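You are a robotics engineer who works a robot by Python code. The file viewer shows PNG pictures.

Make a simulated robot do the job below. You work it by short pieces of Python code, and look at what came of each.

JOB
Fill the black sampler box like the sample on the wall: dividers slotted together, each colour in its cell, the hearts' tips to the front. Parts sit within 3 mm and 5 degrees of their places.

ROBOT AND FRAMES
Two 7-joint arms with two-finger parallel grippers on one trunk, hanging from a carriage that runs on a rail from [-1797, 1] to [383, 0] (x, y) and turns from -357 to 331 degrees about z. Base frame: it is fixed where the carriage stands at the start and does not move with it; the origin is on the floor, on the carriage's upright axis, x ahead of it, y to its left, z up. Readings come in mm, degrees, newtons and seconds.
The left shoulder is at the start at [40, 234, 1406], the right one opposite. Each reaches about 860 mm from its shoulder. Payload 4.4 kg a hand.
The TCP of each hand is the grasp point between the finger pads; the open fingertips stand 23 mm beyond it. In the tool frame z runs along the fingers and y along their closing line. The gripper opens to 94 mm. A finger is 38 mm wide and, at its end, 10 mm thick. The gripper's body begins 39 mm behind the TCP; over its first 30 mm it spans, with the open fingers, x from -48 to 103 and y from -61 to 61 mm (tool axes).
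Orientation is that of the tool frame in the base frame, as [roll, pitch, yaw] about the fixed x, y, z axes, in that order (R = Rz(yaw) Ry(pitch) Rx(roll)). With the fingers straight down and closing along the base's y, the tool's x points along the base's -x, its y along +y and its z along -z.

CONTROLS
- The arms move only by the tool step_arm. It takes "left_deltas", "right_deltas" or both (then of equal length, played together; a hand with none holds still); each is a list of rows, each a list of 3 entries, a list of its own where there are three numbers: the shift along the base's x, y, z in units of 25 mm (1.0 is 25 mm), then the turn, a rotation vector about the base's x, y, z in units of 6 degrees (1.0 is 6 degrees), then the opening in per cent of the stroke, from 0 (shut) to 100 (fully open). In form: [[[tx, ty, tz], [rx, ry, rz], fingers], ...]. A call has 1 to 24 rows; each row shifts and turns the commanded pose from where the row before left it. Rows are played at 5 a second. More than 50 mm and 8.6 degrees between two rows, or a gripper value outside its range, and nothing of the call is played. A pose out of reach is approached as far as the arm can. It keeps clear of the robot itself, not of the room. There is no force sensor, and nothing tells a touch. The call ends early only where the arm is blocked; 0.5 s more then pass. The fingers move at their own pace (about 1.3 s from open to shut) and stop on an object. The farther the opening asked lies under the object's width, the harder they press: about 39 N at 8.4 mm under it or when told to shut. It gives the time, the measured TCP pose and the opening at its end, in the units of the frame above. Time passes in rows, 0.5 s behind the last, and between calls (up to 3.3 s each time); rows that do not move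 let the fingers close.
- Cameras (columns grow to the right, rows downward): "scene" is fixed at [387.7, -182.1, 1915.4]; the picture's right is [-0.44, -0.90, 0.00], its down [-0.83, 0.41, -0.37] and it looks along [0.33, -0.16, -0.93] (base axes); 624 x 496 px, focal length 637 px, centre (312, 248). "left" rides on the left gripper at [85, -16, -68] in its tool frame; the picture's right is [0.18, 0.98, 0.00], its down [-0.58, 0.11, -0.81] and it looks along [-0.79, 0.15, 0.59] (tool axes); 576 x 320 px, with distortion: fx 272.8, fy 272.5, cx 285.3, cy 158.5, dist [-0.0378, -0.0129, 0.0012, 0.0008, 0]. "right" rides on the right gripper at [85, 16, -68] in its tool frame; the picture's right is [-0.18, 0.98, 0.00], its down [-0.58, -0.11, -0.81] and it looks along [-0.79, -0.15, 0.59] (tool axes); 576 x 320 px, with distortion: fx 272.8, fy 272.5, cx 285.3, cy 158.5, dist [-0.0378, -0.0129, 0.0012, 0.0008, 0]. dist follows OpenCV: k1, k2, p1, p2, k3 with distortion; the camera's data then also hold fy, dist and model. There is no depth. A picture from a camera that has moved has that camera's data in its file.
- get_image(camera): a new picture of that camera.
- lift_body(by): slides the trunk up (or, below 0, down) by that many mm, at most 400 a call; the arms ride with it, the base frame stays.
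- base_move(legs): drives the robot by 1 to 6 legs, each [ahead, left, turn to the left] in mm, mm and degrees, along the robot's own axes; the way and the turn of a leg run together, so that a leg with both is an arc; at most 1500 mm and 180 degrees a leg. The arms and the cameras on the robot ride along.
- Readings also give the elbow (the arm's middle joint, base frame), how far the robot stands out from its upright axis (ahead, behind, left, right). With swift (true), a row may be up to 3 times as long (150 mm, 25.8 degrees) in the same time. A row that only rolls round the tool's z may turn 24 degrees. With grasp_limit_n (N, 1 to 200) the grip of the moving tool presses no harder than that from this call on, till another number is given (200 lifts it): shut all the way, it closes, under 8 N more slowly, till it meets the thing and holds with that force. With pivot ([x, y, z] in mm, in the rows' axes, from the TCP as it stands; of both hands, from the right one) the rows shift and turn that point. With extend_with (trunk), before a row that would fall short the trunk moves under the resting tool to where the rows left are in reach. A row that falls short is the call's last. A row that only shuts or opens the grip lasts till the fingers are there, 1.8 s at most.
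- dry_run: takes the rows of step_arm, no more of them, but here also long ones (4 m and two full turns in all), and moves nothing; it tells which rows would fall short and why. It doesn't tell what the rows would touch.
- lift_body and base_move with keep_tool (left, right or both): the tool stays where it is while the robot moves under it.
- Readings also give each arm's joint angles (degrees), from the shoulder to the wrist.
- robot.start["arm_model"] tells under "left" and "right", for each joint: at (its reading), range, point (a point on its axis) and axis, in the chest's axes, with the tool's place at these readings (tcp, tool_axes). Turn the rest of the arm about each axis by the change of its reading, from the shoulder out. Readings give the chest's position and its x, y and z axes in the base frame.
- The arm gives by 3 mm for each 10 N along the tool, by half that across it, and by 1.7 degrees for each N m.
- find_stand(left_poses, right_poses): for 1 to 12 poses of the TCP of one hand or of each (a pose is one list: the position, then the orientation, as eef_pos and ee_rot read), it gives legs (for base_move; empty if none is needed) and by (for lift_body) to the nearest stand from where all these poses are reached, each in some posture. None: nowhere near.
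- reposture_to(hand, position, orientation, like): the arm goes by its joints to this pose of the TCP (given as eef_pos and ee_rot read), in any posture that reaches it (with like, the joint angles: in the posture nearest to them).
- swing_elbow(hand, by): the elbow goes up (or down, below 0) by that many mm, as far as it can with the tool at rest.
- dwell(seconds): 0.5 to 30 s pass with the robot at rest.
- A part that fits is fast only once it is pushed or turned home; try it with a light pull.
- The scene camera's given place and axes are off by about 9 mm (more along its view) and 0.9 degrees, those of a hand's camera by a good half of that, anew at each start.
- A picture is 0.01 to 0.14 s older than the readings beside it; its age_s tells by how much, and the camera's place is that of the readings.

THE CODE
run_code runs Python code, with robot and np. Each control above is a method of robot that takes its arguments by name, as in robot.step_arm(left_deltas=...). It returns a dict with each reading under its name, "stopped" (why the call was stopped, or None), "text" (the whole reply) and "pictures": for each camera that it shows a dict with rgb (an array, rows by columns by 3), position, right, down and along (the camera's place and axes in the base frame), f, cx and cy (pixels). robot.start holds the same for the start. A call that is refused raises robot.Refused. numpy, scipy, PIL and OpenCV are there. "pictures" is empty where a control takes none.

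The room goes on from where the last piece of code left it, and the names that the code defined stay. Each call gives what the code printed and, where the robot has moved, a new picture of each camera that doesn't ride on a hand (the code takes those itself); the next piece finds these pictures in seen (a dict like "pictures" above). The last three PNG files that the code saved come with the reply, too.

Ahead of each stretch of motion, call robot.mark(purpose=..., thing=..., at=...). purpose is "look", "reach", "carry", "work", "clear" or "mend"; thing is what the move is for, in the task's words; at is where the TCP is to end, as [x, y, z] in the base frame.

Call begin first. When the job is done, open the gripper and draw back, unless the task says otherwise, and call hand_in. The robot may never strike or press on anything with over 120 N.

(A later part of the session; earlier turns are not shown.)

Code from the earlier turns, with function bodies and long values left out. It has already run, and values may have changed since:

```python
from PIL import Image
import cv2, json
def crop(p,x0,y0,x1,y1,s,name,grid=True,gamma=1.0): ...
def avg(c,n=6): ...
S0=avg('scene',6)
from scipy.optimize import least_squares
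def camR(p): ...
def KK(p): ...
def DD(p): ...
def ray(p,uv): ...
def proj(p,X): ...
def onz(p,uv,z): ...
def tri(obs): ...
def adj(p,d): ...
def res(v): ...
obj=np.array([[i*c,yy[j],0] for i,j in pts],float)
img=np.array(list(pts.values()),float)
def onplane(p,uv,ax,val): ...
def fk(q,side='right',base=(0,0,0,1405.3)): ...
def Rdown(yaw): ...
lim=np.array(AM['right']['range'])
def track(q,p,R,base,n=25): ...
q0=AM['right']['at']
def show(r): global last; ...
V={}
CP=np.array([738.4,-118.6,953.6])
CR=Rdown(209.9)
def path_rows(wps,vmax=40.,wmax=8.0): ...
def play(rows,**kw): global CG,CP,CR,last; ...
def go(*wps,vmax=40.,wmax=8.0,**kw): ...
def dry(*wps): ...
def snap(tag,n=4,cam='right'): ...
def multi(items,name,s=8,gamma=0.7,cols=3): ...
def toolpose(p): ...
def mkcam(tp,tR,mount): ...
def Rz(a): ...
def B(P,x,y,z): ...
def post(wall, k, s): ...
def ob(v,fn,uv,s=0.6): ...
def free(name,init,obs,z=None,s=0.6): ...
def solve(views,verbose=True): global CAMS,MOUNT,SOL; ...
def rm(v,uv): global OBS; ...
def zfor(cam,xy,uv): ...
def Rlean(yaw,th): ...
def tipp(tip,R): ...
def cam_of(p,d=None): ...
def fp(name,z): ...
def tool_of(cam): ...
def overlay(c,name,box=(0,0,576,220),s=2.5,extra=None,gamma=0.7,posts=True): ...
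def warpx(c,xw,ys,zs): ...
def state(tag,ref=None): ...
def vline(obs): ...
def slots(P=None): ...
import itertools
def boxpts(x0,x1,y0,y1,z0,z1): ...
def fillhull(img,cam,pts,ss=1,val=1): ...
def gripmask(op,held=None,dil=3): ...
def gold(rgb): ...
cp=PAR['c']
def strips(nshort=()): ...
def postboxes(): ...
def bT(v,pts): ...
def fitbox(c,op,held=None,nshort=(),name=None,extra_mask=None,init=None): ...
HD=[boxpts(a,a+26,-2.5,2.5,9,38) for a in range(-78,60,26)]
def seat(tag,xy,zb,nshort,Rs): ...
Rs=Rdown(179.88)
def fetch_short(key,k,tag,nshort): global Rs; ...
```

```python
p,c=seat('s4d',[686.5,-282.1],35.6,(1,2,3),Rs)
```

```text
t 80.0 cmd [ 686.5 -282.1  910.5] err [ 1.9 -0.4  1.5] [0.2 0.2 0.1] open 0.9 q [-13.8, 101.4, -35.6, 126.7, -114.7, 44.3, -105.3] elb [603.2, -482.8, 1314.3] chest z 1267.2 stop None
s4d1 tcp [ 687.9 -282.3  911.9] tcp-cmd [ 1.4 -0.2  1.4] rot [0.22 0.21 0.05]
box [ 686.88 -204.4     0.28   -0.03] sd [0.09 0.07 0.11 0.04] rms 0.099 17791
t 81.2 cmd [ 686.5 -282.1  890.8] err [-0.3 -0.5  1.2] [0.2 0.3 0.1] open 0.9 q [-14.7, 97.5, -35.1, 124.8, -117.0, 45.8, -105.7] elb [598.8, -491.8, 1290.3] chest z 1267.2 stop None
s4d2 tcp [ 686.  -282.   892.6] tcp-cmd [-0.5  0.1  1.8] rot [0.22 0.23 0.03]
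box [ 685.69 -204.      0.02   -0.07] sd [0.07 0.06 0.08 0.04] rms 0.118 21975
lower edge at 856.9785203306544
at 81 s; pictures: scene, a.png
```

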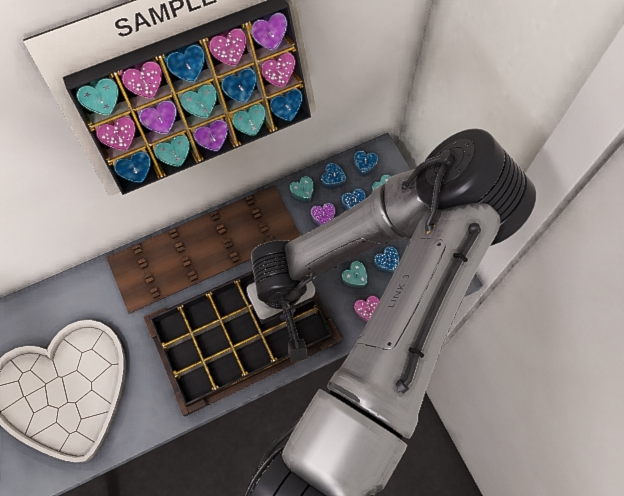

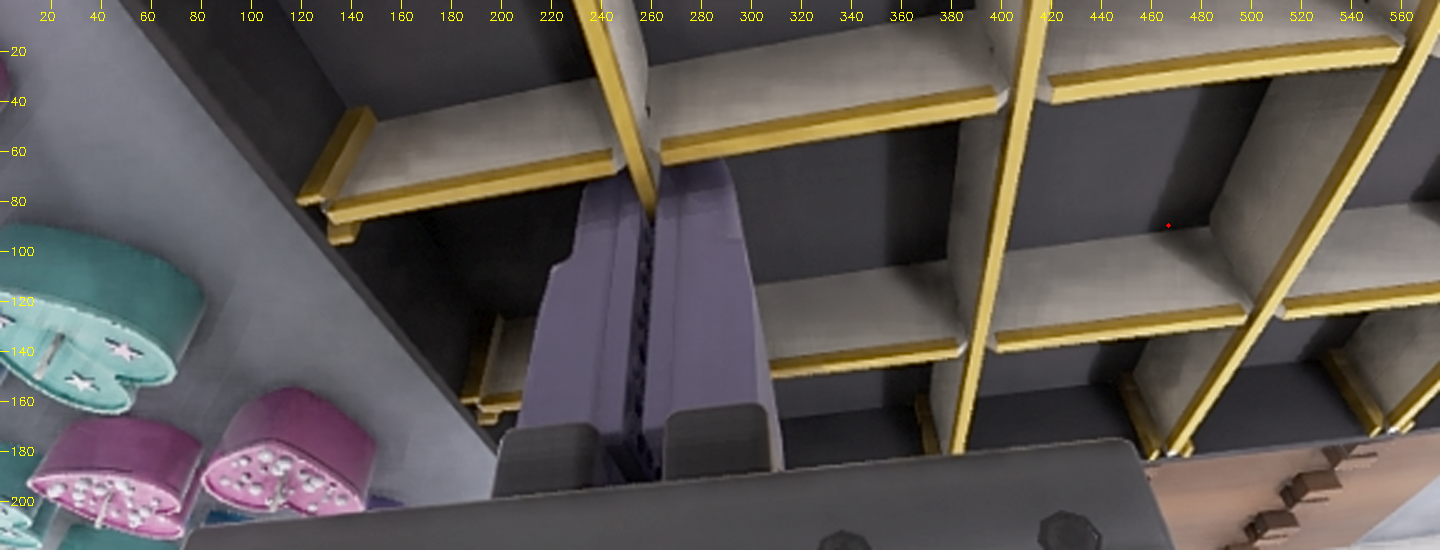

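```python
BOX=np.array([685.9,-203.8,0,-0.08])
def ortho(c,z,cx,cy,hx,hy,res=0.125):
    xs=np.arange(cx+hx,cx-hx,-res); ys=np.arange(cy+hy,cy-hy,-res)
    Y,X=np.meshgrid(ys,xs); Pp=np.c_[X.ravel(),Y.ravel(),np.full(X.size,z)]
    uv=proj(c,Pp).reshape(X.shape+(2,)).astype(np.float32)
    return cv2.remap(c['rgb'],uv[...,0],uv[...,1],cv2.INTER_CUBIC)
def gridon(im,cx,cy,hx,hy,res,st=10):
    im=np.ascontiguousarray(im)
    for x in range(int(np.ceil((cx-hx)/st))*st,int(cx+hx),st):
        r=int((cx+hx-x)/res); cv2.line(im,(0,r),(8,r),(255,255,0)); cv2.putText(im,str(x),(10,r+4),0,0.4,(255,255,0))
    for y in range(int(np.ceil((cy-hy)/st))*st,int(cy+hy),st):
        q=int((cy+hy-y)/res); cv2.line(im,(q,0),(q,8),(255,255,0)); cv2.putText(im,str(y),(q-18,20),0,0.4,(255,255,0))
    return im
SC=CAMS['S']; SC['rgb']=S0['rgb']
Image.fromarray(gridon(ortho(SC,871,750,-490,180,130,0.3),750,-490,180,130,0.3,20)).save('a.png')
ims=[gridon(ortho(cam_of(V[k]) if k!='S' else SC,871,682,-418,32,32,0.125),682,-418,32,32,0.125) for k in ('s4c','s4d1','s4d2','S')]
Image.fromarray(np.vstack([np.hstack(ims[:2]),np.hstack(ims[2:])])).save('b.png')
crop(V['s4c'],0,40,190,220,7,'c.png',gamma=0.8)
```

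```text
at 81 s; pictures: a.png, b.png, c.png
```

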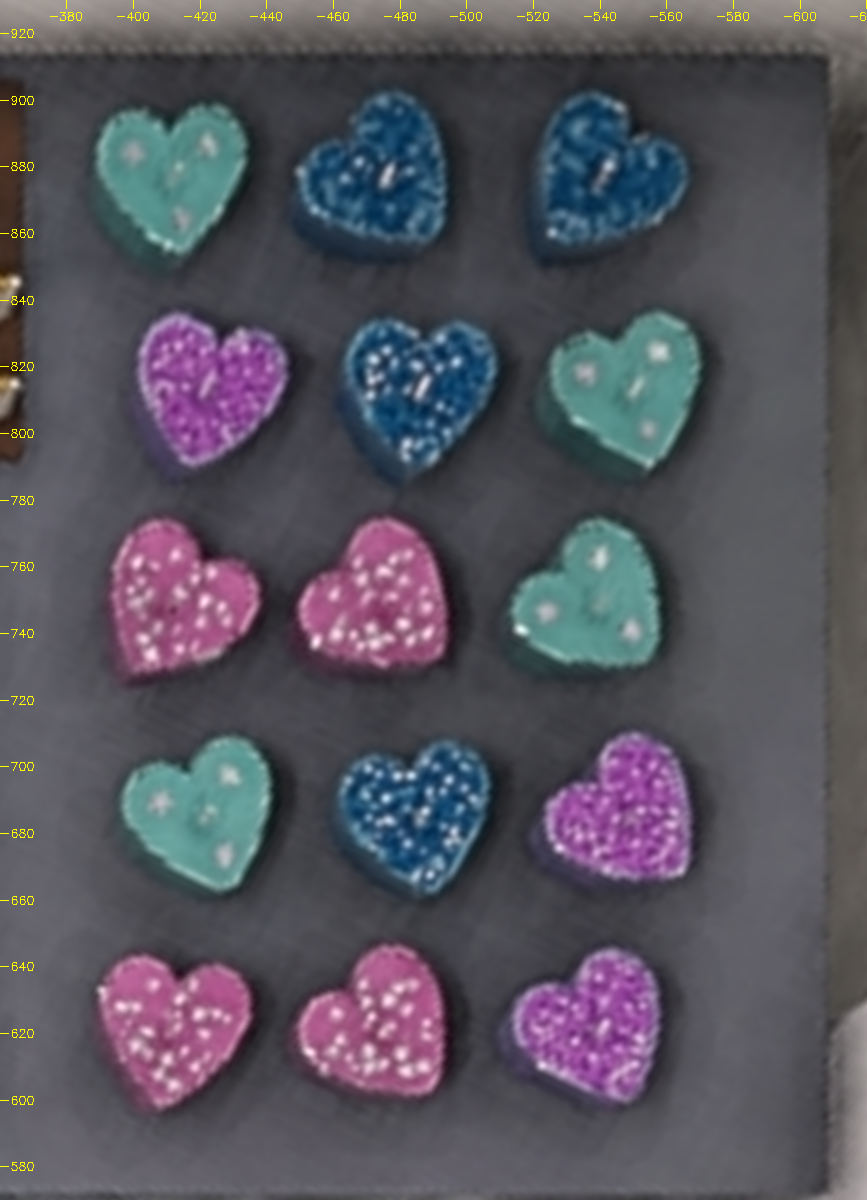

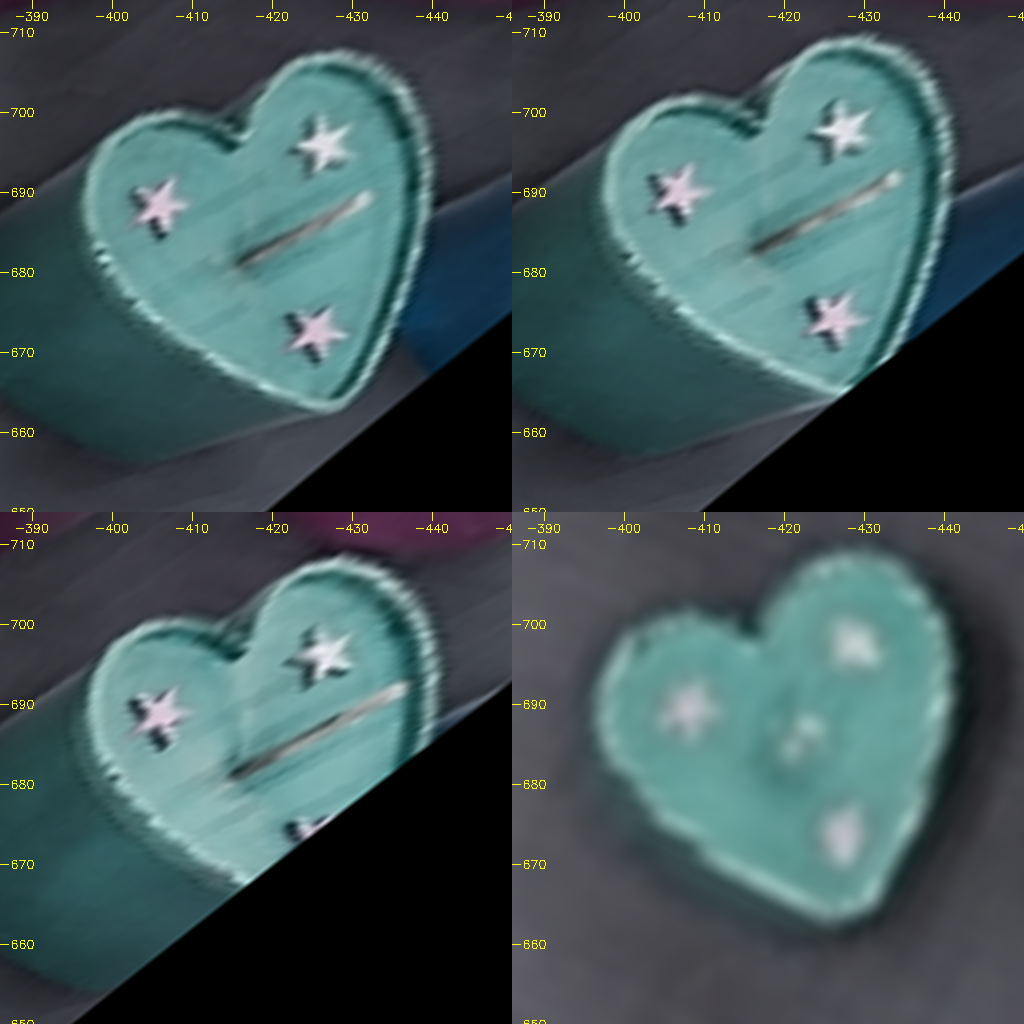

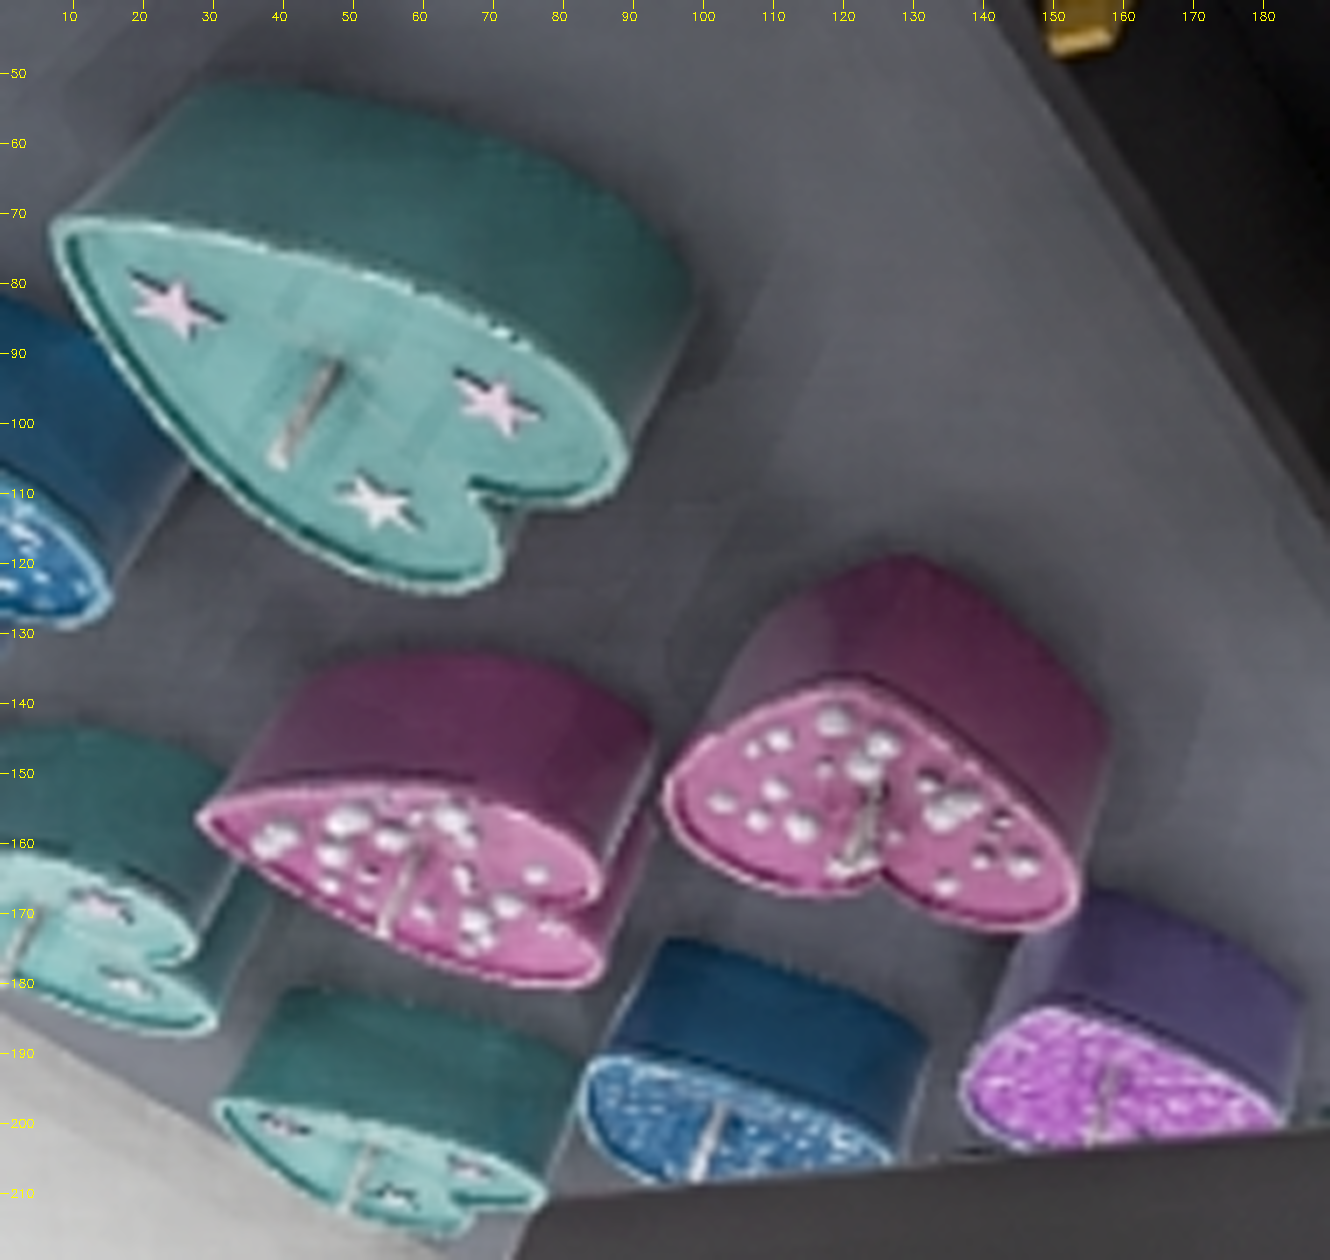

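```python
op=np.array([(335,410),(280,398),(230,375),(180,345),(140,310),(110,275),(90,235),(84,200),(92,160),(115,130),(150,113),(185,112),(220,122),(252,110),(270,80),(300,57),(335,50),(375,63),(405,90),(425,130),(433,180),(430,230),(418,280),(398,330),(372,375),(350,402)],float)
Q=np.c_[714-op[:,1]*.125,-386-op[:,0]*.125]
from scipy.interpolate import CubicSpline
kn=np.radians([0,12,25,40,55,70,90,110,135,160,180])  # angle from the notch side (+x) to the tip
def resh(v):
    q=(Q-v[:2])@Rz(v[2])[:2,:2]; a=np.abs(np.arctan2(q[:,1],q[:,0])); r=np.hypot(*q.T)
    cs_=CubicSpline(kn,v[3:]); out=cs_(np.linspace(0,np.pi,200)); xx=out*np.cos(np.linspace(0,np.pi,200))
    return np.r_[cs_(a)-r,(xx.max()+xx.min())*3,(v[3]-14.5)*1,np.diff(v[3:],2)*0.02]
s=least_squares(resh,np.r_[683,-420,18,[14.5,20,23,24.5,24.5,23,20.5,18.5,18,19.5,21.5]])
print(s.x,np.abs(s.fun).max())
aa=np.linspace(0,np.pi,61); rr=CubicSpline(kn,s.x[3:])(aa); H=np.c_[rr*np.cos(aa),rr*np.sin(aa)]; HS=np.vstack([H,(H*[1,-1])[-2:0:-1]])
print('len',H[:,0].min(),H[:,0].max(),'at y',H[H[:,0].argmax(),1],'width',2*H[:,1].max(),'at x',H[H[:,1].argmax(),0])
m=cv2.moments(HS.astype(np.float32)); print('centroid',m['m10']/m['m00'],'area',m['m00'])
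print([(a,round(np.ptp(HS@[np.sin(np.radians(a)),np.cos(np.radians(a))]),1)) for a in range(0,91,10)])
tp,tR=tool_of(CAMS['0'])
crop(S0,375,385,525,496,9,'a.png',gamma=0.7); im=np.array(Image.open('a.png'))
for b,col in ((boxpts(-24,24,-48,48,-58,-39),(255,0,0)),(boxpts(-48,-24,-20,20,-69,-50),(0,255,0))):
    uv=(proj(SC,tp+b@tR.T)-[375,385]+.5)*9
    for i,j in itertools.combinations(range(8),2):
        if (b[i]!=b[j]).sum()==1: cv2.line(im,tuple(uv[i].astype(int)),tuple(uv[j].astype(int)),col,1)
Image.fromarray(im).save('a.png')
S2=avg('scene',6); crop(S2,235,230,345,370,8,'b.png',gamma=0.7)
```

```text
[ 683.03 -421.29   19.95   14.53   19.59   23.8    25.98   25.47   23.34   19.98   17.98   17.25   18.9    21.62] 0.22367142693274644
len -21.620904210405826 21.618915475749265 at y 11.015387625363207 width 43.899014037739725 at x 8.425626331301569
centroid 2.805463999828362 area 1370.1315069391635
[(0, np.float64(43.9)), (10, np.float64(43.8)), (20, np.float64(43.4)), (30, np.float64(43.2)), (40, np.float64(43.2)), (50, np.float64(43.8)), (60, np.float64(44.5)), (70, np.float64(45.0)), (80, np.float64(44.7)), (90, np.float64(43.2))]
at 81 s; pictures: a.png, b.png
```

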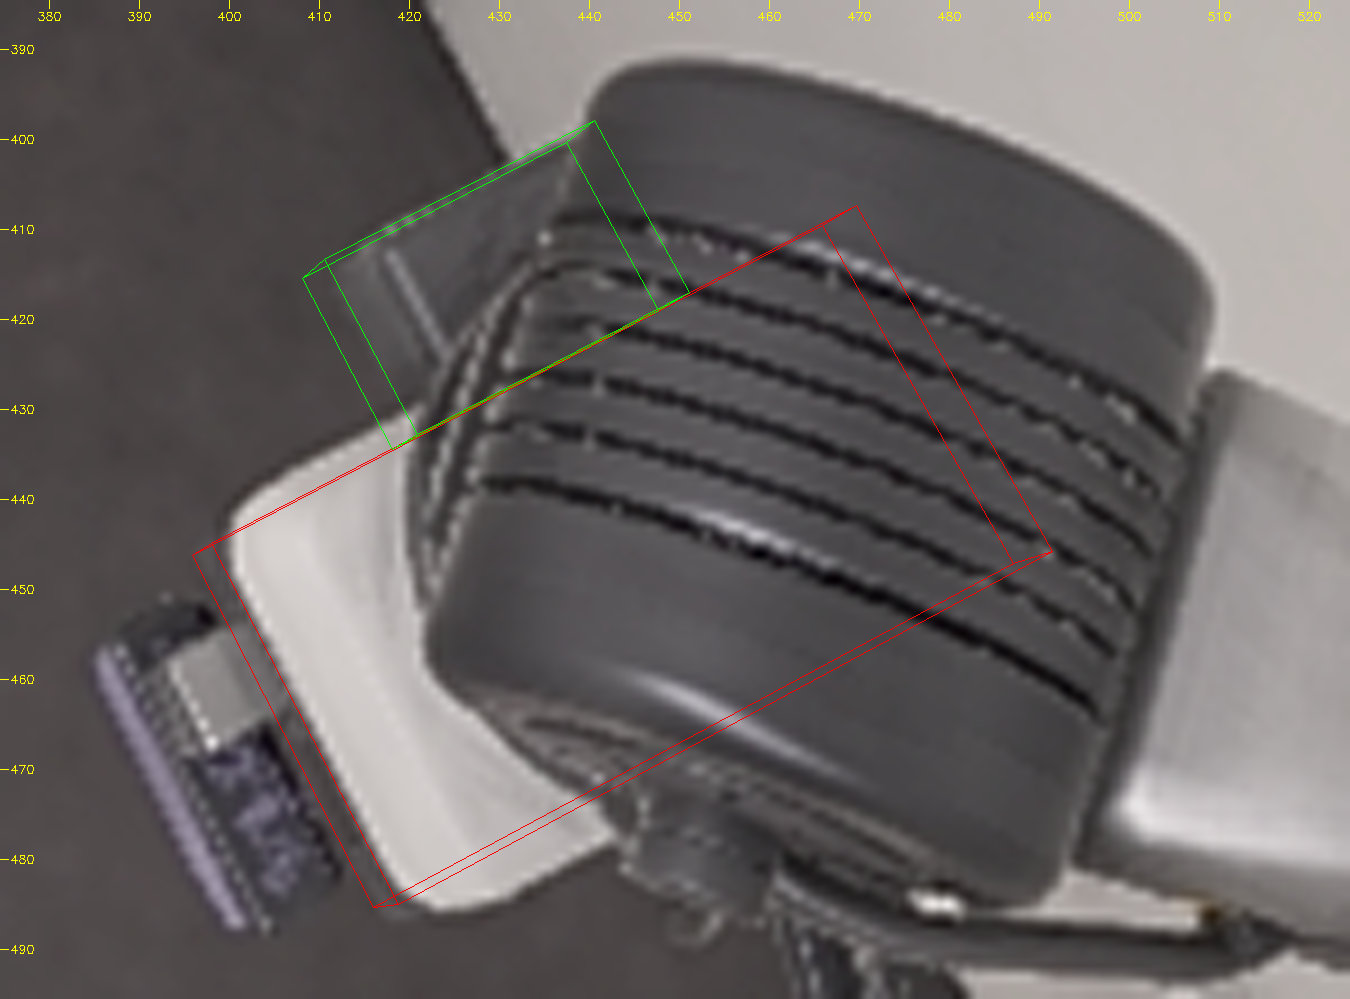

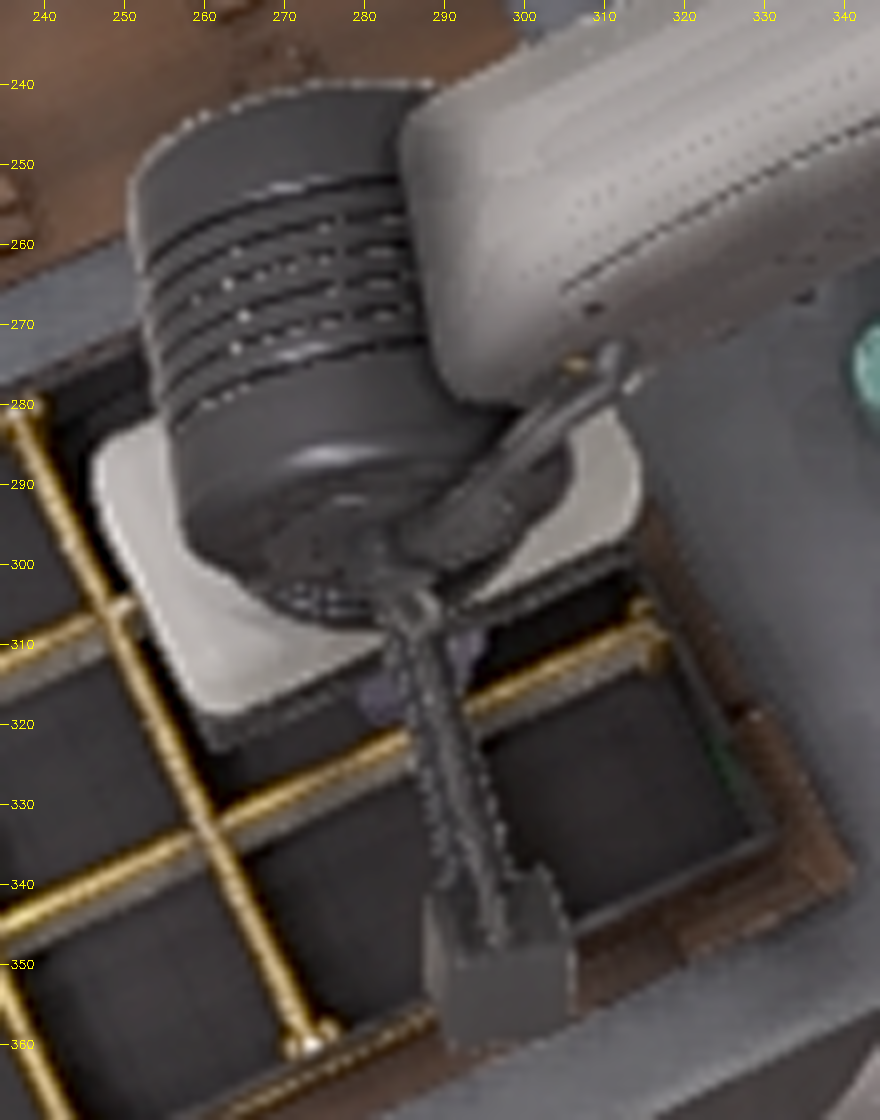

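```python
SHAPE=s.x[3:].copy()
# edge-based fit of a heart outline at height z
def normals(Pn):
    t=np.roll(Pn,-1,0)-np.roll(Pn,1,0); n=np.c_[t[:,1],-t[:,0]]; return n/np.linalg.norm(n,axis=1)[:,None]
HN=normals(HS)
def hpts(h,z,off=0): 
    q=(HS+off*HN)@Rz(h[2])[:2,:2].T+h[:2]; return np.c_[q,np.full(len(q),z)]
def samp(img,uv):
    return cv2.remap(img,uv[None,:,0].astype(np.float32),uv[None,:,1].astype(np.float32),cv2.INTER_LINEAR,borderMode=cv2.BORDER_REPLICATE)[0]
from scipy.optimize import minimize
def fitS(c,h0,z=870.5):
    g=c['rgb'].astype(np.float32).max(2)
    f=lambda h:-(np.sqrt(samp(g,proj(c,hpts(h,z,-1.0))))-np.sqrt(samp(g,proj(c,hpts(h,z,1.6))))).mean()
    best=min((minimize(f,np.array(h0)+[0,0,d],method='Nelder-Mead',options=dict(initial_simplex=np.array(h0)+[0,0,d]+np.vstack([np.zeros(3),np.diag([1.5,1.5,5])]),xatol=.02,fatol=1e-5)) for d in (-6,0,6)),key=lambda r:r.fun)
    return best.x
HE0=[('teal',877,-412,-3),('blue',877,-475,38),('blue',877,-540,-35),('purple',812,-421,-12),('blue',811,-485,-3),('teal',811,-549,15),('pink',749,-412,-28),('pink',748,-476,42),('teal',748,-539,42),('teal',684,-421,20),('blue',684,-485,10),('purple',684,-549,42),('pink',620,-411,-8),('pink',620,-475,38),('purple',620,-538,25)]
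HE=[]
im=gridon(ortho(SC,870.5,750,-490,180,130,0.3),750,-490,180,130,0.3,20)
for i,(col,x,y,a) in enumerate(HE0):
    h=fitS(SC,(x,y,a)); HE.append(h); print(i,col,h.round(1))
    q=hpts(h,0); cv2.polylines(im,[np.c_[(-360-q[:,1])/.3,(930-q[:,0])/.3].round().astype(np.int32)],True,(255,255,0),1)
Image.fromarray(im).save('a.png')
base=(233.3,-0.5,29.8,1266.3)
q=np.array([15.0,59.7,-26.2,123.5,-119.1,99.0,-137.9])
for k in ['c','d','e','f','h','i','k','l','s','x','s1a','s1c','s2b','s2c','s3b','s3c','s4b','s4c','s4d2']:
    q,e,P_=track(q,V[k]['CP'],V[k]['CR'],base); print(k,q.round(0),np.round(V[k]['last']['right_joint angles'],0))
```

```text
0 teal [ 876.1 -412.1    4.2]
1 blue [ 876.1 -476.3   41.8]
2 blue [ 876.2 -539.6  -37.7]
3 purple [ 812.  -422.   -12.8]
4 blue [ 812.1 -485.9   -3.4]
5 teal [ 811.9 -550.    16.2]
6 pink [ 747.9 -411.8  -32. ]
7 pink [ 748.2 -476.1   48.3]
8 teal [ 748.1 -540.    46.4]
9 teal [ 684.  -421.8   19.6]
10 blue [ 684.2 -485.9   10.9]
11 purple [ 684.  -549.9   43.5]
12 pink [ 620.3 -411.7   -7.1]
13 pink [ 620.2 -475.9   40. ]
14 purple [ 620.  -539.6   28.3]
c [  12.   53.  -16.  117. -124.  104.  -88.] [  13.   56.  -21.  117. -121.  100.  -86.]
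d [  20.   37.  -12.  103. -137.  113.  -41.] [  26.   49.  -28.  104. -124.  102.  -31.]
e [  11.   46.   -4.   98. -139.   96.  -52.] [  16.   60.  -22.   99. -127.   84.  -41.]
f [  11.   45.   -5.   96. -140.   93.  -53.] [  16.   58.  -23.   96. -128.   82.  -42.]
h [  11.   47.   -3.  101. -137.   99.  -51.] [  16.   62.  -22.  101. -125.   86.  -40.]
i [ -21.   44.   11.  134. -132.  107.  -36.] [ -23.   79.   -9.  135. -121.   75.  -12.]
k [ -22.   43.    8.  131. -136.  103.  -38.] [ -20.   74.  -14.  131. -126.   76.  -15.]
l [   4.   46.   -0.  103. -147.   85.  -51.] [   8.   63.  -20.  104. -137.   73.  -35.]
s [ -13.   46.    9.  127. -130.  108.  -39.] [ -13.   76.  -12.  127. -116.   80.  -21.]
x [ -14.   45.    7.  123. -133.  104.  -41.] [ -12.   72.  -15.  124. -120.   78.  -23.]
s1a [  13.   40.   -9.  105. -137.  108.  -43.] [  20.   54.  -28.  106. -124.   96.  -31.]
s1c [   4.   58.  -22.  130. -125.   98. -106.] [  15.   67.  -39.  130. -121.   88.  -99.]
s2b [  16.   39.  -11.   97. -139.  105.  -47.] [  22.   51.  -28.   98. -126.   94.  -36.]
s2c [ -10.   66.  -12.  130. -122.   90. -109.] [   5.   78.  -33.  131. -118.   78. -102.]
s3b [ -10.   55.    7.  102. -124.   92.  -54.] [  -1.   80.  -25.  102. -107.   67.  -43.]
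s3c [ -31.   71.    7.  130. -119.   82. -114.] [  -9.   91.  -29.  130. -116.   62. -103.]
s4b [  -3.   56.    3.   96. -124.   92.  -57.] [   4.   75.  -24.   96. -108.   73.  -48.]
s4c [ -47.   65.   25.  128. -119.   82. -125.] [ -13.  104.  -36.  128. -113.   44. -106.]
s4d2 [ -44.   65.   18.  125. -122.   78. -125.] [ -15.   98.  -35.  125. -117.   46. -106.]
at 81 s; pictures: a.png
```

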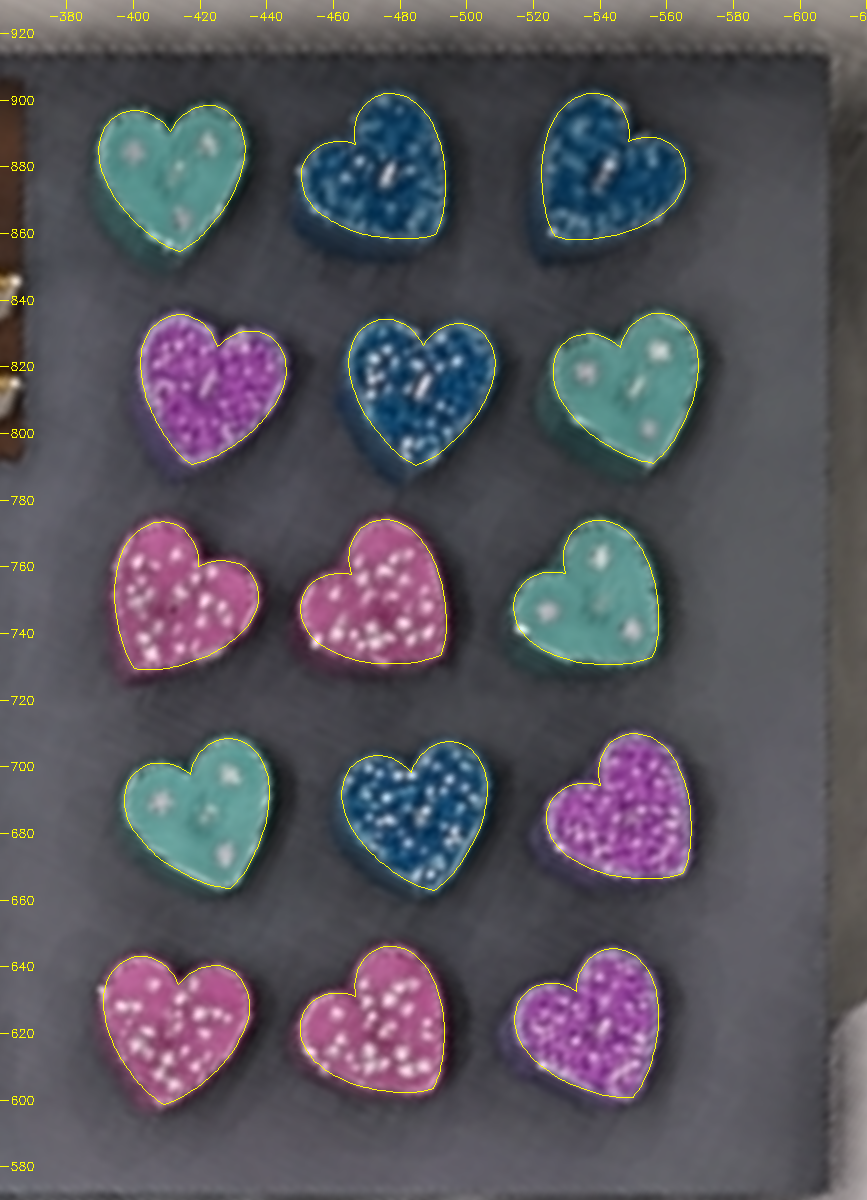

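```python
keys=[k for k in V if 'CP' in V[k] and k not in('b','c','la')]
Qd=np.array([V[k]['last']['right_joint angles'] for k in keys])
def nullv(q):
    pc,Rc,P_,A=fk(q,base=base); J=np.vstack([np.cross(A,pc-P_).T/300,A.T]); n=np.linalg.svd(J)[2][-1]; return n*np.sign(n[2])
Nn=np.array([nullv(q) for q in Qd])
def swivel(q):
    _,_,P_,_=fk(q,base=base); S_,E,W=P_[1],P_[3],P_[5]; a=(W-S_)/np.linalg.norm(W-S_); d=np.array([0,0,-1.]); d-=a*(d@a); d/=np.linalg.norm(d); e=E-S_; e-=a*(e@a)
    return np.degrees(np.arctan2(np.cross(d,e)@a,d@e))
for k,q in list(zip(keys,Qd))[::3]: print(k,V[k]['CP'].round(0),round(swivel(q),1), (nullv(q)@(q-np.array(q0))).round(1),(nullv(q)@(q-lim.mean(1))).round(1))
# finger room
from matplotlib.path import Path
def rectdist(h,dirang,sh,w,others):
    R2=Rz(h[2]+dirang)[:2,:2]; d=1e9
    for o in others:
        q=(hpts(o,0)[:,:2]-h[:2])@R2-[sh,0]
        dx=np.maximum(np.abs(q[:,0])-18.5,0); dy=np.maximum(np.abs(q[:,1])-(w/2+10.8),0); d=min(d,np.hypot(dx,dy).min())
    return d
for i,h in enumerate(HE):
    o=[g for j,g in enumerate(HE) if j!=i]
    print(i,HE0[i][0],'across',[round(rectdist(h,0,sh,52,o),1) for sh in (0,4,8)],'along',round(rectdist(h,90,0,52,o),1))
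```

```text
d [830. -90. 935.] -59.5 -27.0 91.0
g [ 883. -192.  891.] -70.8 -28.1 79.1
j [ 662. -204.  908.] -95.6 -28.1 59.0
m [ 894. -206.  890.] -74.2 -37.0 68.1
p [ 893. -206.  898.] -74.3 -36.7 68.2
s [ 714. -206.  930.] -91.8 -22.0 66.1
v [ 715. -203.  922.] -90.1 -23.2 66.5
s1a [ 813. -123.  908.] -65.6 -28.1 83.1
s1d1 [ 688. -127.  910.] -81.9 -22.2 52.5
s2c [ 689. -179.  924.] -94.4 -11.7 38.4
s3b [ 813. -288.  888.] -100.8 -11.7 42.9
s3d2 [ 686. -230.  891.] -109.5 4.5 32.5
s4d1 [ 686. -282.  910.] -132.0 44.2 9.8
Traceback (most recent call last):
  File "code58", line 12, in <module>
    from matplotlib.path import Path
ModuleNotFoundError: No module named 'matplotlib'
at 81 s; pictures: none, as the robot has not moved
```

```python
def rectdist(h,dirang,sh,w,others):
    R2=Rz(h[2]+dirang)[:2,:2]; d=1e9
    for o in others:
        q=(hpts(o,0)[:,:2]-h[:2])@R2-[sh,0]
        dx=np.maximum(np.abs(q[:,0])-18.5,0); dy=np.maximum(np.abs(q[:,1])-(w/2+10.8),0); d=min(d,np.hypot(dx,dy).min())
    return d
for i,h in enumerate(HE):
    o=[g for j,g in enumerate(HE) if j!=i]
    print(i,HE0[i][0],'across',[round(rectdist(h,0,sh,52,o),1) for sh in (0,4,8)],'along',round(rectdist(h,90,0,52,o),1))
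# sample, rectified on the plane of the hearts' tops
ok,rv,tv=cv2.solvePnP(obj*51.74/52.4,img,KK(SC),None)
Rm=camR(SC)@cv2.Rodrigues(rv)[0]; Tt=SC['position']+camR(SC)@tv.ravel()
def rect(depth):
    U_,V_=np.meshgrid(np.arange(-8,267,.25),np.arange(-8,163,.25)); X=Tt+np.c_[U_.ravel(),V_.ravel(),np.full(U_.size,depth)]@Rm.T
    uv=proj(SC,X).reshape(U_.shape+(2,)).astype(np.float32); im=cv2.remap(S0['rgb'],uv[...,0],uv[...,1],cv2.INTER_CUBIC)
    for i in range(5):
        for j in range(3):
            q=np.c_[(i+.5)*cp-HS[:,1],(j+.5)*cp-HS[:,0]]; cv2.polylines(im,[((q+8)*4).round().astype(np.int32)],True,(255,255,0),1)
    return im
Image.fromarray(rect(4.0)).save('a.png')
for i in (12,9,14,2,11):
    h=HE[i]; print(i); dry((CP+[0,0,30],CR,55),((h[0],h[1],925),180+h[2],55),((h[0],h[1],888),180+h[2],55))
```

```text
0 teal across [np.float64(1.3), np.float64(1.3), np.float64(1.3)] along 3.6
1 blue across [np.float64(7.2), np.float64(5.3), np.float64(1.6)] along 5.4
2 blue across [np.float64(2.9), np.float64(6.2), np.float64(9.8)] along 6.3
3 purple across [np.float64(2.6), np.float64(2.2), np.float64(2.2)] along 2.9
4 blue across [np.float64(2.6), np.float64(2.6), np.float64(2.6)] along 1.7
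5 teal across [np.float64(1.1), np.float64(0.2), np.float64(0.1)] along 0.0
6 pink across [np.float64(0.0), np.float64(0.0), np.float64(0.0)] along 2.5
7 pink across [np.float64(3.2), np.float64(0.5), np.float64(0.0)] along 1.6
8 teal across [np.float64(4.4), np.float64(2.5), np.float64(1.1)] along 0.2
9 teal across [np.float64(3.1), np.float64(3.1), np.float64(3.2)] along 4.4
10 blue across [np.float64(0.4), np.float64(0.4), np.float64(0.4)] along 0.0
11 purple across [np.float64(2.6), np.float64(6.3), np.float64(2.6)] along 5.5
12 pink across [np.float64(0.9), np.float64(0.9), np.float64(0.9)] along 8.3
13 pink across [np.float64(0.0), np.float64(1.9), np.float64(0.0)] along 5.1
14 purple across [np.float64(5.4), np.float64(3.4), np.float64(1.8)] along 7.4
12
every row is in reach
9
every row is in reach
14
every row is in reach
2
every row is in reach
11
every row is in reach
at 81 s; pictures: scene, a.png
```

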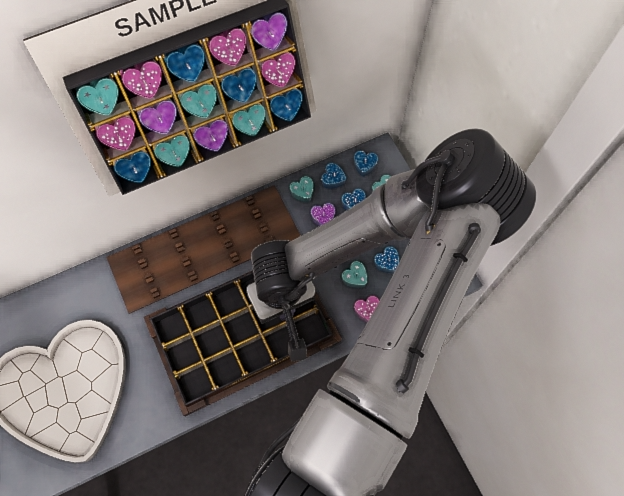

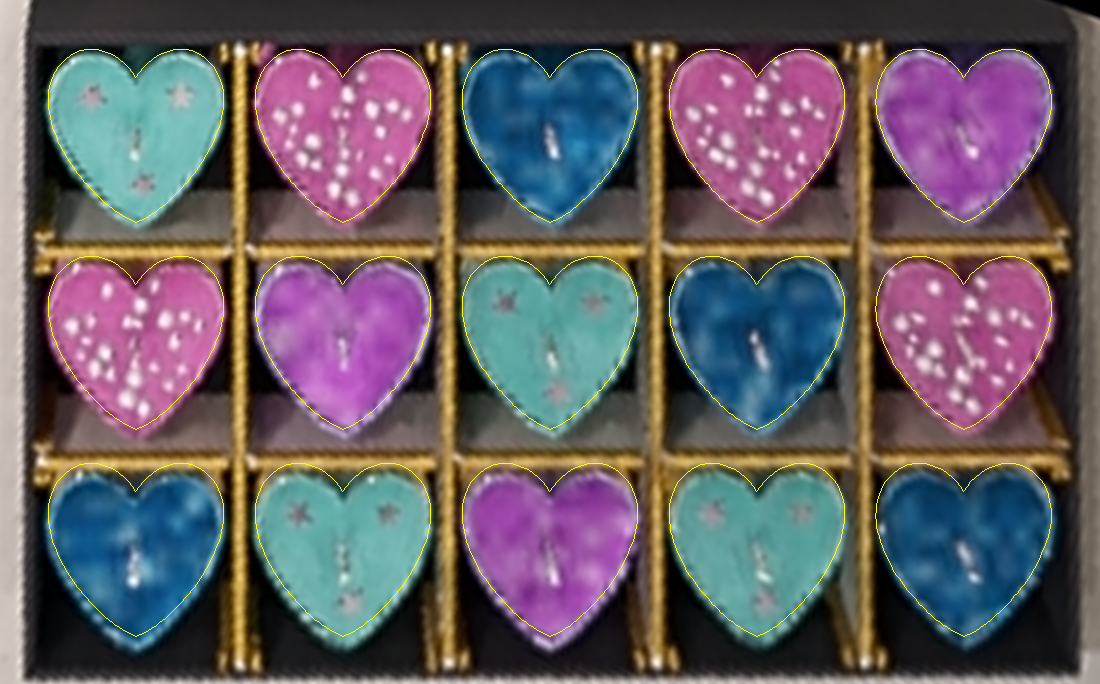

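```python
rem=list(range(15))
for i in [12,13,14,9,11,10,6,7,8,3,4,5]:
    rem.remove(i); print(i,HE0[i][0],round(rectdist(HE[i],90,0,52,[HE[j] for j in rem]),1),end='; ')
print()
GO=55.5
OFF=np.array([-0.7,0.3,1.1])
h=HE[12]; yaw=90+h[2]; g=np.array([h[0],h[1],888.7])-OFF
robot.mark(purpose='clear',thing='short divider',at=list(CP+[0,0,32]))
go((CP+[0,0,1.5],CR,15,1),(CP+[0,0,1.5],CR,15,1),(CP+[0,0,33],CR,15,2))
robot.mark(purpose='reach',thing='pink heart',at=list(g))
go((g+[3,6,30],yaw+4,GO),(g+[0,0,17],yaw,GO,2))
p,c=state('h12a')
def drawh(c,hs,z,name,box=(150,0,420,200),s=5):
    x0,y0,x1,y1=box; crop(c,x0,y0,x1,y1,s,name,gamma=0.8); im=np.array(Image.open(name))
    for h,zz in zip(hs,z):
        uv=(proj(c,hpts(h,zz))-[x0,y0]+.5)*s
        for u,v in uv[::2]: 
            if abs(u)<5000 and abs(v)<5000: cv2.circle(im,(int(u),int(v)),1,(255,255,0),-1)
    Image.fromarray(im).save(name)
drawh(c,[HE[12],HE[12],HE[13],HE[9],HE[10]],[870.7,850.3,870.7,870.7,870.7],'a.png',(120,0,480,210),4)
```

```text
12 pink 8.3; 13 pink 10.1; 14 purple 7.4; 9 teal 9.5; 11 purple 5.5; 10 blue 9.9; 6 pink 2.5; 7 pink 2.4; 8 teal 17.1; 3 purple 2.9; 4 blue 9.1; 5 teal 10.5; 
t 82.5 cmd [ 686.5 -282.1  923.8] err [-0.6  0.4  1.9] [0.2 0.2 0.1] open 14.6 q [-12.9, 104.1, -36.4, 128.2, -113.1, 43.0, -105.0] elb [603.8, -479.1, 1332.9] chest z 1267.2 stop None
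t 85.7 cmd [ 621.  -412.   904.6] err [-1.1  0.5  1.5] [0.02 0.2  0.24] open 51.7 q [9.4, 111.5, -79.8, 124.5, -121.0, 22.3, -16.2] elb [551.8, -502.1, 1373.7] chest z 1267.2 stop None
h12a tcp [ 619.  -411.6  906.5] tcp-cmd [-2.   0.4  1.9] rot [0.04 0.15 0.3 ]
at 86 s; pictures: scene, a.png
```

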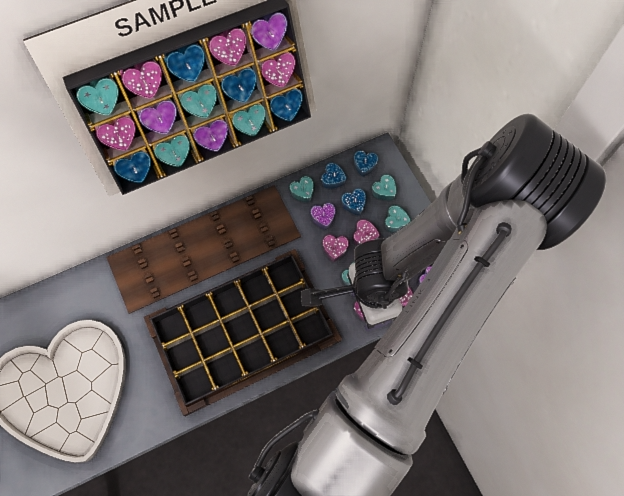

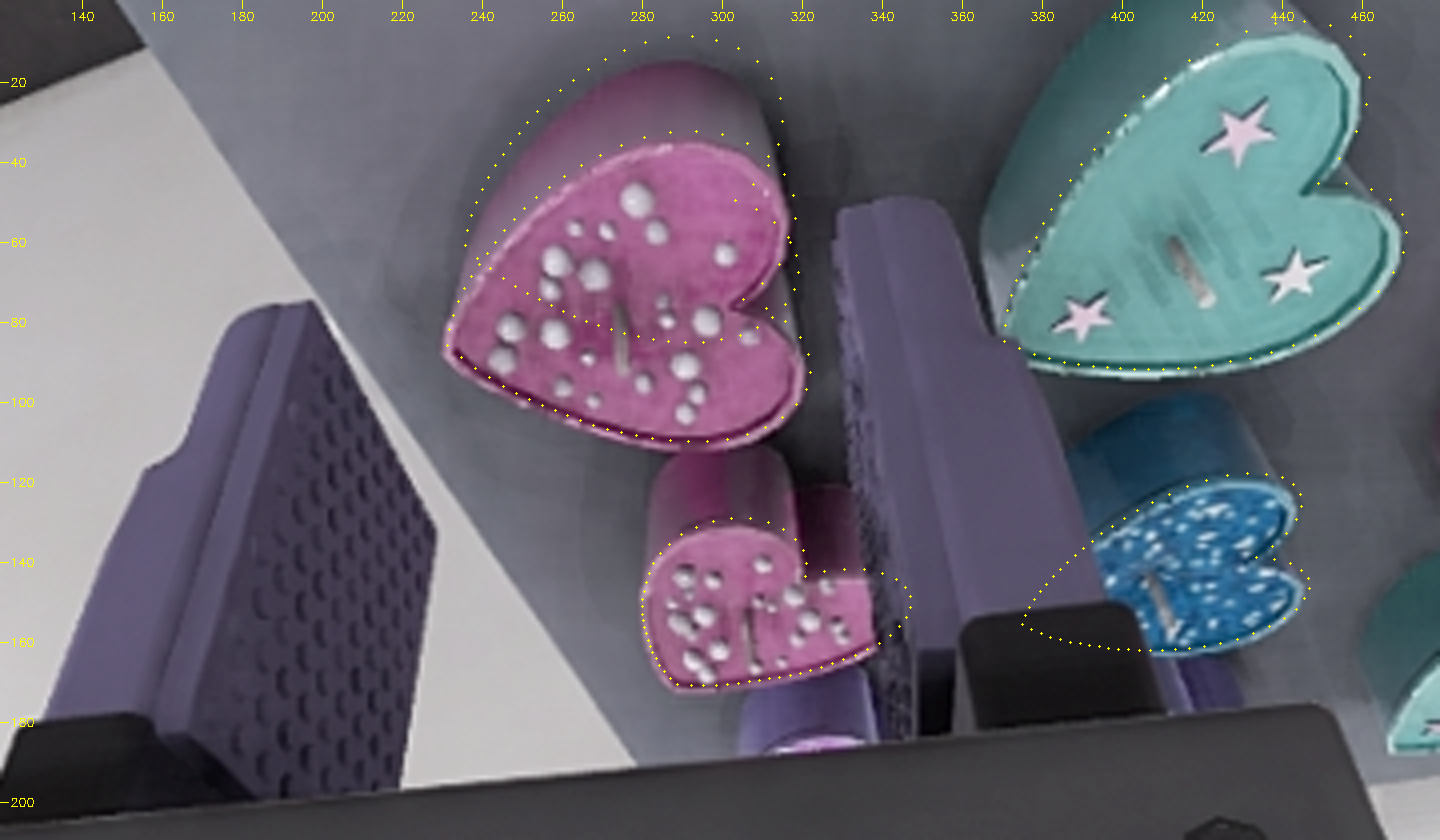

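```python
from scipy.ndimage import map_coordinates
def rimobs(c,h,z,mask,rng=2.0):
    """outer edge of the bright rim along each normal -> (index, offset mm, strength)"""
    g=cv2.GaussianBlur(c['rgb'].astype(np.float32).mean(2)*0.5+c['rgb'].astype(np.float32).max(2)*0.5,(0,0),0.5)
    offs=np.arange(-rng-0.6,rng+0.61,0.1); U=np.array([proj(c,hpts(h,z,o)) for o in offs])
    prof=map_coordinates(g,[U[...,1],U[...,0]],order=1,mode='nearest')
    bad=(U[...,0]<1)|(U[...,0]>574)|(U[...,1]<1)|(U[...,1]>318)|mask[np.clip(U[...,1].round().astype(int),0,319),np.clip(U[...,0].round().astype(int),0,575)]
    d=prof[:-8]-prof[8:]; oo=offs[4:-4]; k=d.argmax(0); st=d.max(0)
    ok=~bad.any(0)&(st>8)&(k>0)&(k<len(oo)-1); ok[:3]=False; ok[-2:]=False
    idx=np.where(ok)[0]; return idx,np.array([proj(c,hpts(h,z,oo[k[i]])[i])[0] for i in idx]).reshape(-1,2),st[idx]
def fitH(c,h0,z0,mask,zs=0.4,rngs=(2.5,1.5,0.9),ps=(3,3,4)):
    v0=np.r_[h0,z0]; v=v0.copy()
    for rng in rngs:
        idx,uv,st=rimobs(c,v[:3],v[3],mask,rng)
        if len(idx)<15: return v,0,9
        def r(v):
            q=(onz(c,uv,v[3])[:,:2]-v[:2])@Rz(v[2])[:2,:2]
            return np.r_[((q-HS[idx]-(v[4] if len(v)>4 else 0)*HN[idx])*HN[idx]).sum(1)/0.3,(v[:3]-v0[:3])/ps,(v[3]-z0)/zs]
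        s_=least_squares(r,v,loss='cauchy'); v=s_.x
    e=s_.fun[:len(idx)]*0.3
    return v,int((np.abs(e)<0.4).sum()),float(np.median(np.abs(e)))
m=gripmask(51.7,dil=2)
for zs in (0.01,5):
  for i in (12,13,9,10,6):
    v,n,e=fitH(c,HE[i],871.2,m,zs); print(i,zs,v,(v[:3]-HE[i]),n,round(e,2))
for k in ('s4c','s4d1','s3c'):
  ck=cam_of(V[k])
  for i in (9,6,7):
    v,n,e=fitH(ck,HE[i],871.2,gripmask(0.8,HD),0.01); print(k,i,v[:3]-HE[i],n,round(e,2))
```

```text
12 0.01 [ 619.37 -412.64   -7.17  871.2 ] [-0.93 -0.91 -0.03] 96 0.2
13 0.01 [ 619.25 -477.19   40.28  871.2 ] [-0.92 -1.27  0.25] 67 0.22
9 0.01 [ 683.54 -422.93   20.75  871.2 ] [-0.45 -1.18  1.19] 89 0.21
10 0.01 [ 683.47 -487.17   10.56  871.2 ] [-0.68 -1.26 -0.39] 41 0.21
6 0.01 [ 747.73 -412.75  -33.46  871.2 ] [-0.13 -0.97 -1.44] 37 0.2
12 5 [ 619.42 -412.49   -7.16  871.4 ] [-0.88 -0.77 -0.02] 97 0.2
13 5 [ 619.75 -475.5    41.09  872.51] [-0.41  0.42  1.06] 69 0.25
9 5 [ 683.86 -423.63   20.64  870.43] [-0.13 -1.88  1.08] 82 0.2
10 5 [ 682.65 -485.02   10.61  872.75] [-1.5   0.89 -0.34] 45 0.24
6 5 [ 746.59 -411.44  -33.58  872.54] [-1.27  0.34 -1.56] 39 0.16
s4c 9 [-0.84  0.91 -0.26] 85 0.21
s4c 6 [-1.06  0.99 -0.52] 83 0.19
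s4c 7 [-1.7   1.23 -0.28] 60 0.36
s4d1 9 [ 1.02 -0.02 -0.16] 73 0.23
s4d1 6 [ 0.81  0.02 -0.83] 86 0.22
s4d1 7 [ 0.46  0.09 -0.75] 69 0.28
s3c 9 [-0.2   0.96  0.86] 33 0.23
s3c 6 [-0.23  0.89 -0.49] 69 0.26
s3c 7 [-0.82  1.12 -0.6 ] 37 0.31
at 86 s; pictures: none, as the robot has not moved
```

```python
ZH=871.0
def inhand(p,h0,z0=18.0,name=None):
    """fit the held heart in an upright copy of the tool frame (yaw 90 => axes like the base)"""
    Rn=Rdown(90); cn=mkcam(np.zeros(3),Rn,MOUNT); cn['rgb']=p['rgb']
    v,n,e=fitH(cn,h0,-z0,gripmask(p['open'],dil=1),zs=0.3)
    print('in hand',v.round(2),'n',n,'med',round(e,2))
    if name: drawh(cn,[v[:3]],[v[3]],name,(170,10,380,160),6)
    return v,n,e
g=np.array([620.9,-412.3,887.7])
go((g,yaw,GO,3),(g,yaw,0,1),grasp_limit_n=14)
p,c=state('h12b')
vh,n,e=inhand(p,[0,0,0],c['tp'][2]-ZH,'a.png')
```

```text
t 88.2 cmd [ 620.9 -412.3  887.7] err [-0.5 -0.5  1.1] [0.12 0.19 0.34] open 42.5 q [10.1, 108.7, -80.9, 122.6, -123.2, 22.7, -14.8] elb [558.3, -505.7, 1358.5] chest z 1267.2 stop None
h12b tcp [ 619.8 -412.9  888.6] tcp-cmd [-1.1 -0.6  0.9] rot [0.14 0.22 0.33]
in hand [  0.48  -0.21  -0.09 -17.69] n 55 med 0.17
at 88 s; pictures: scene, a.png
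```

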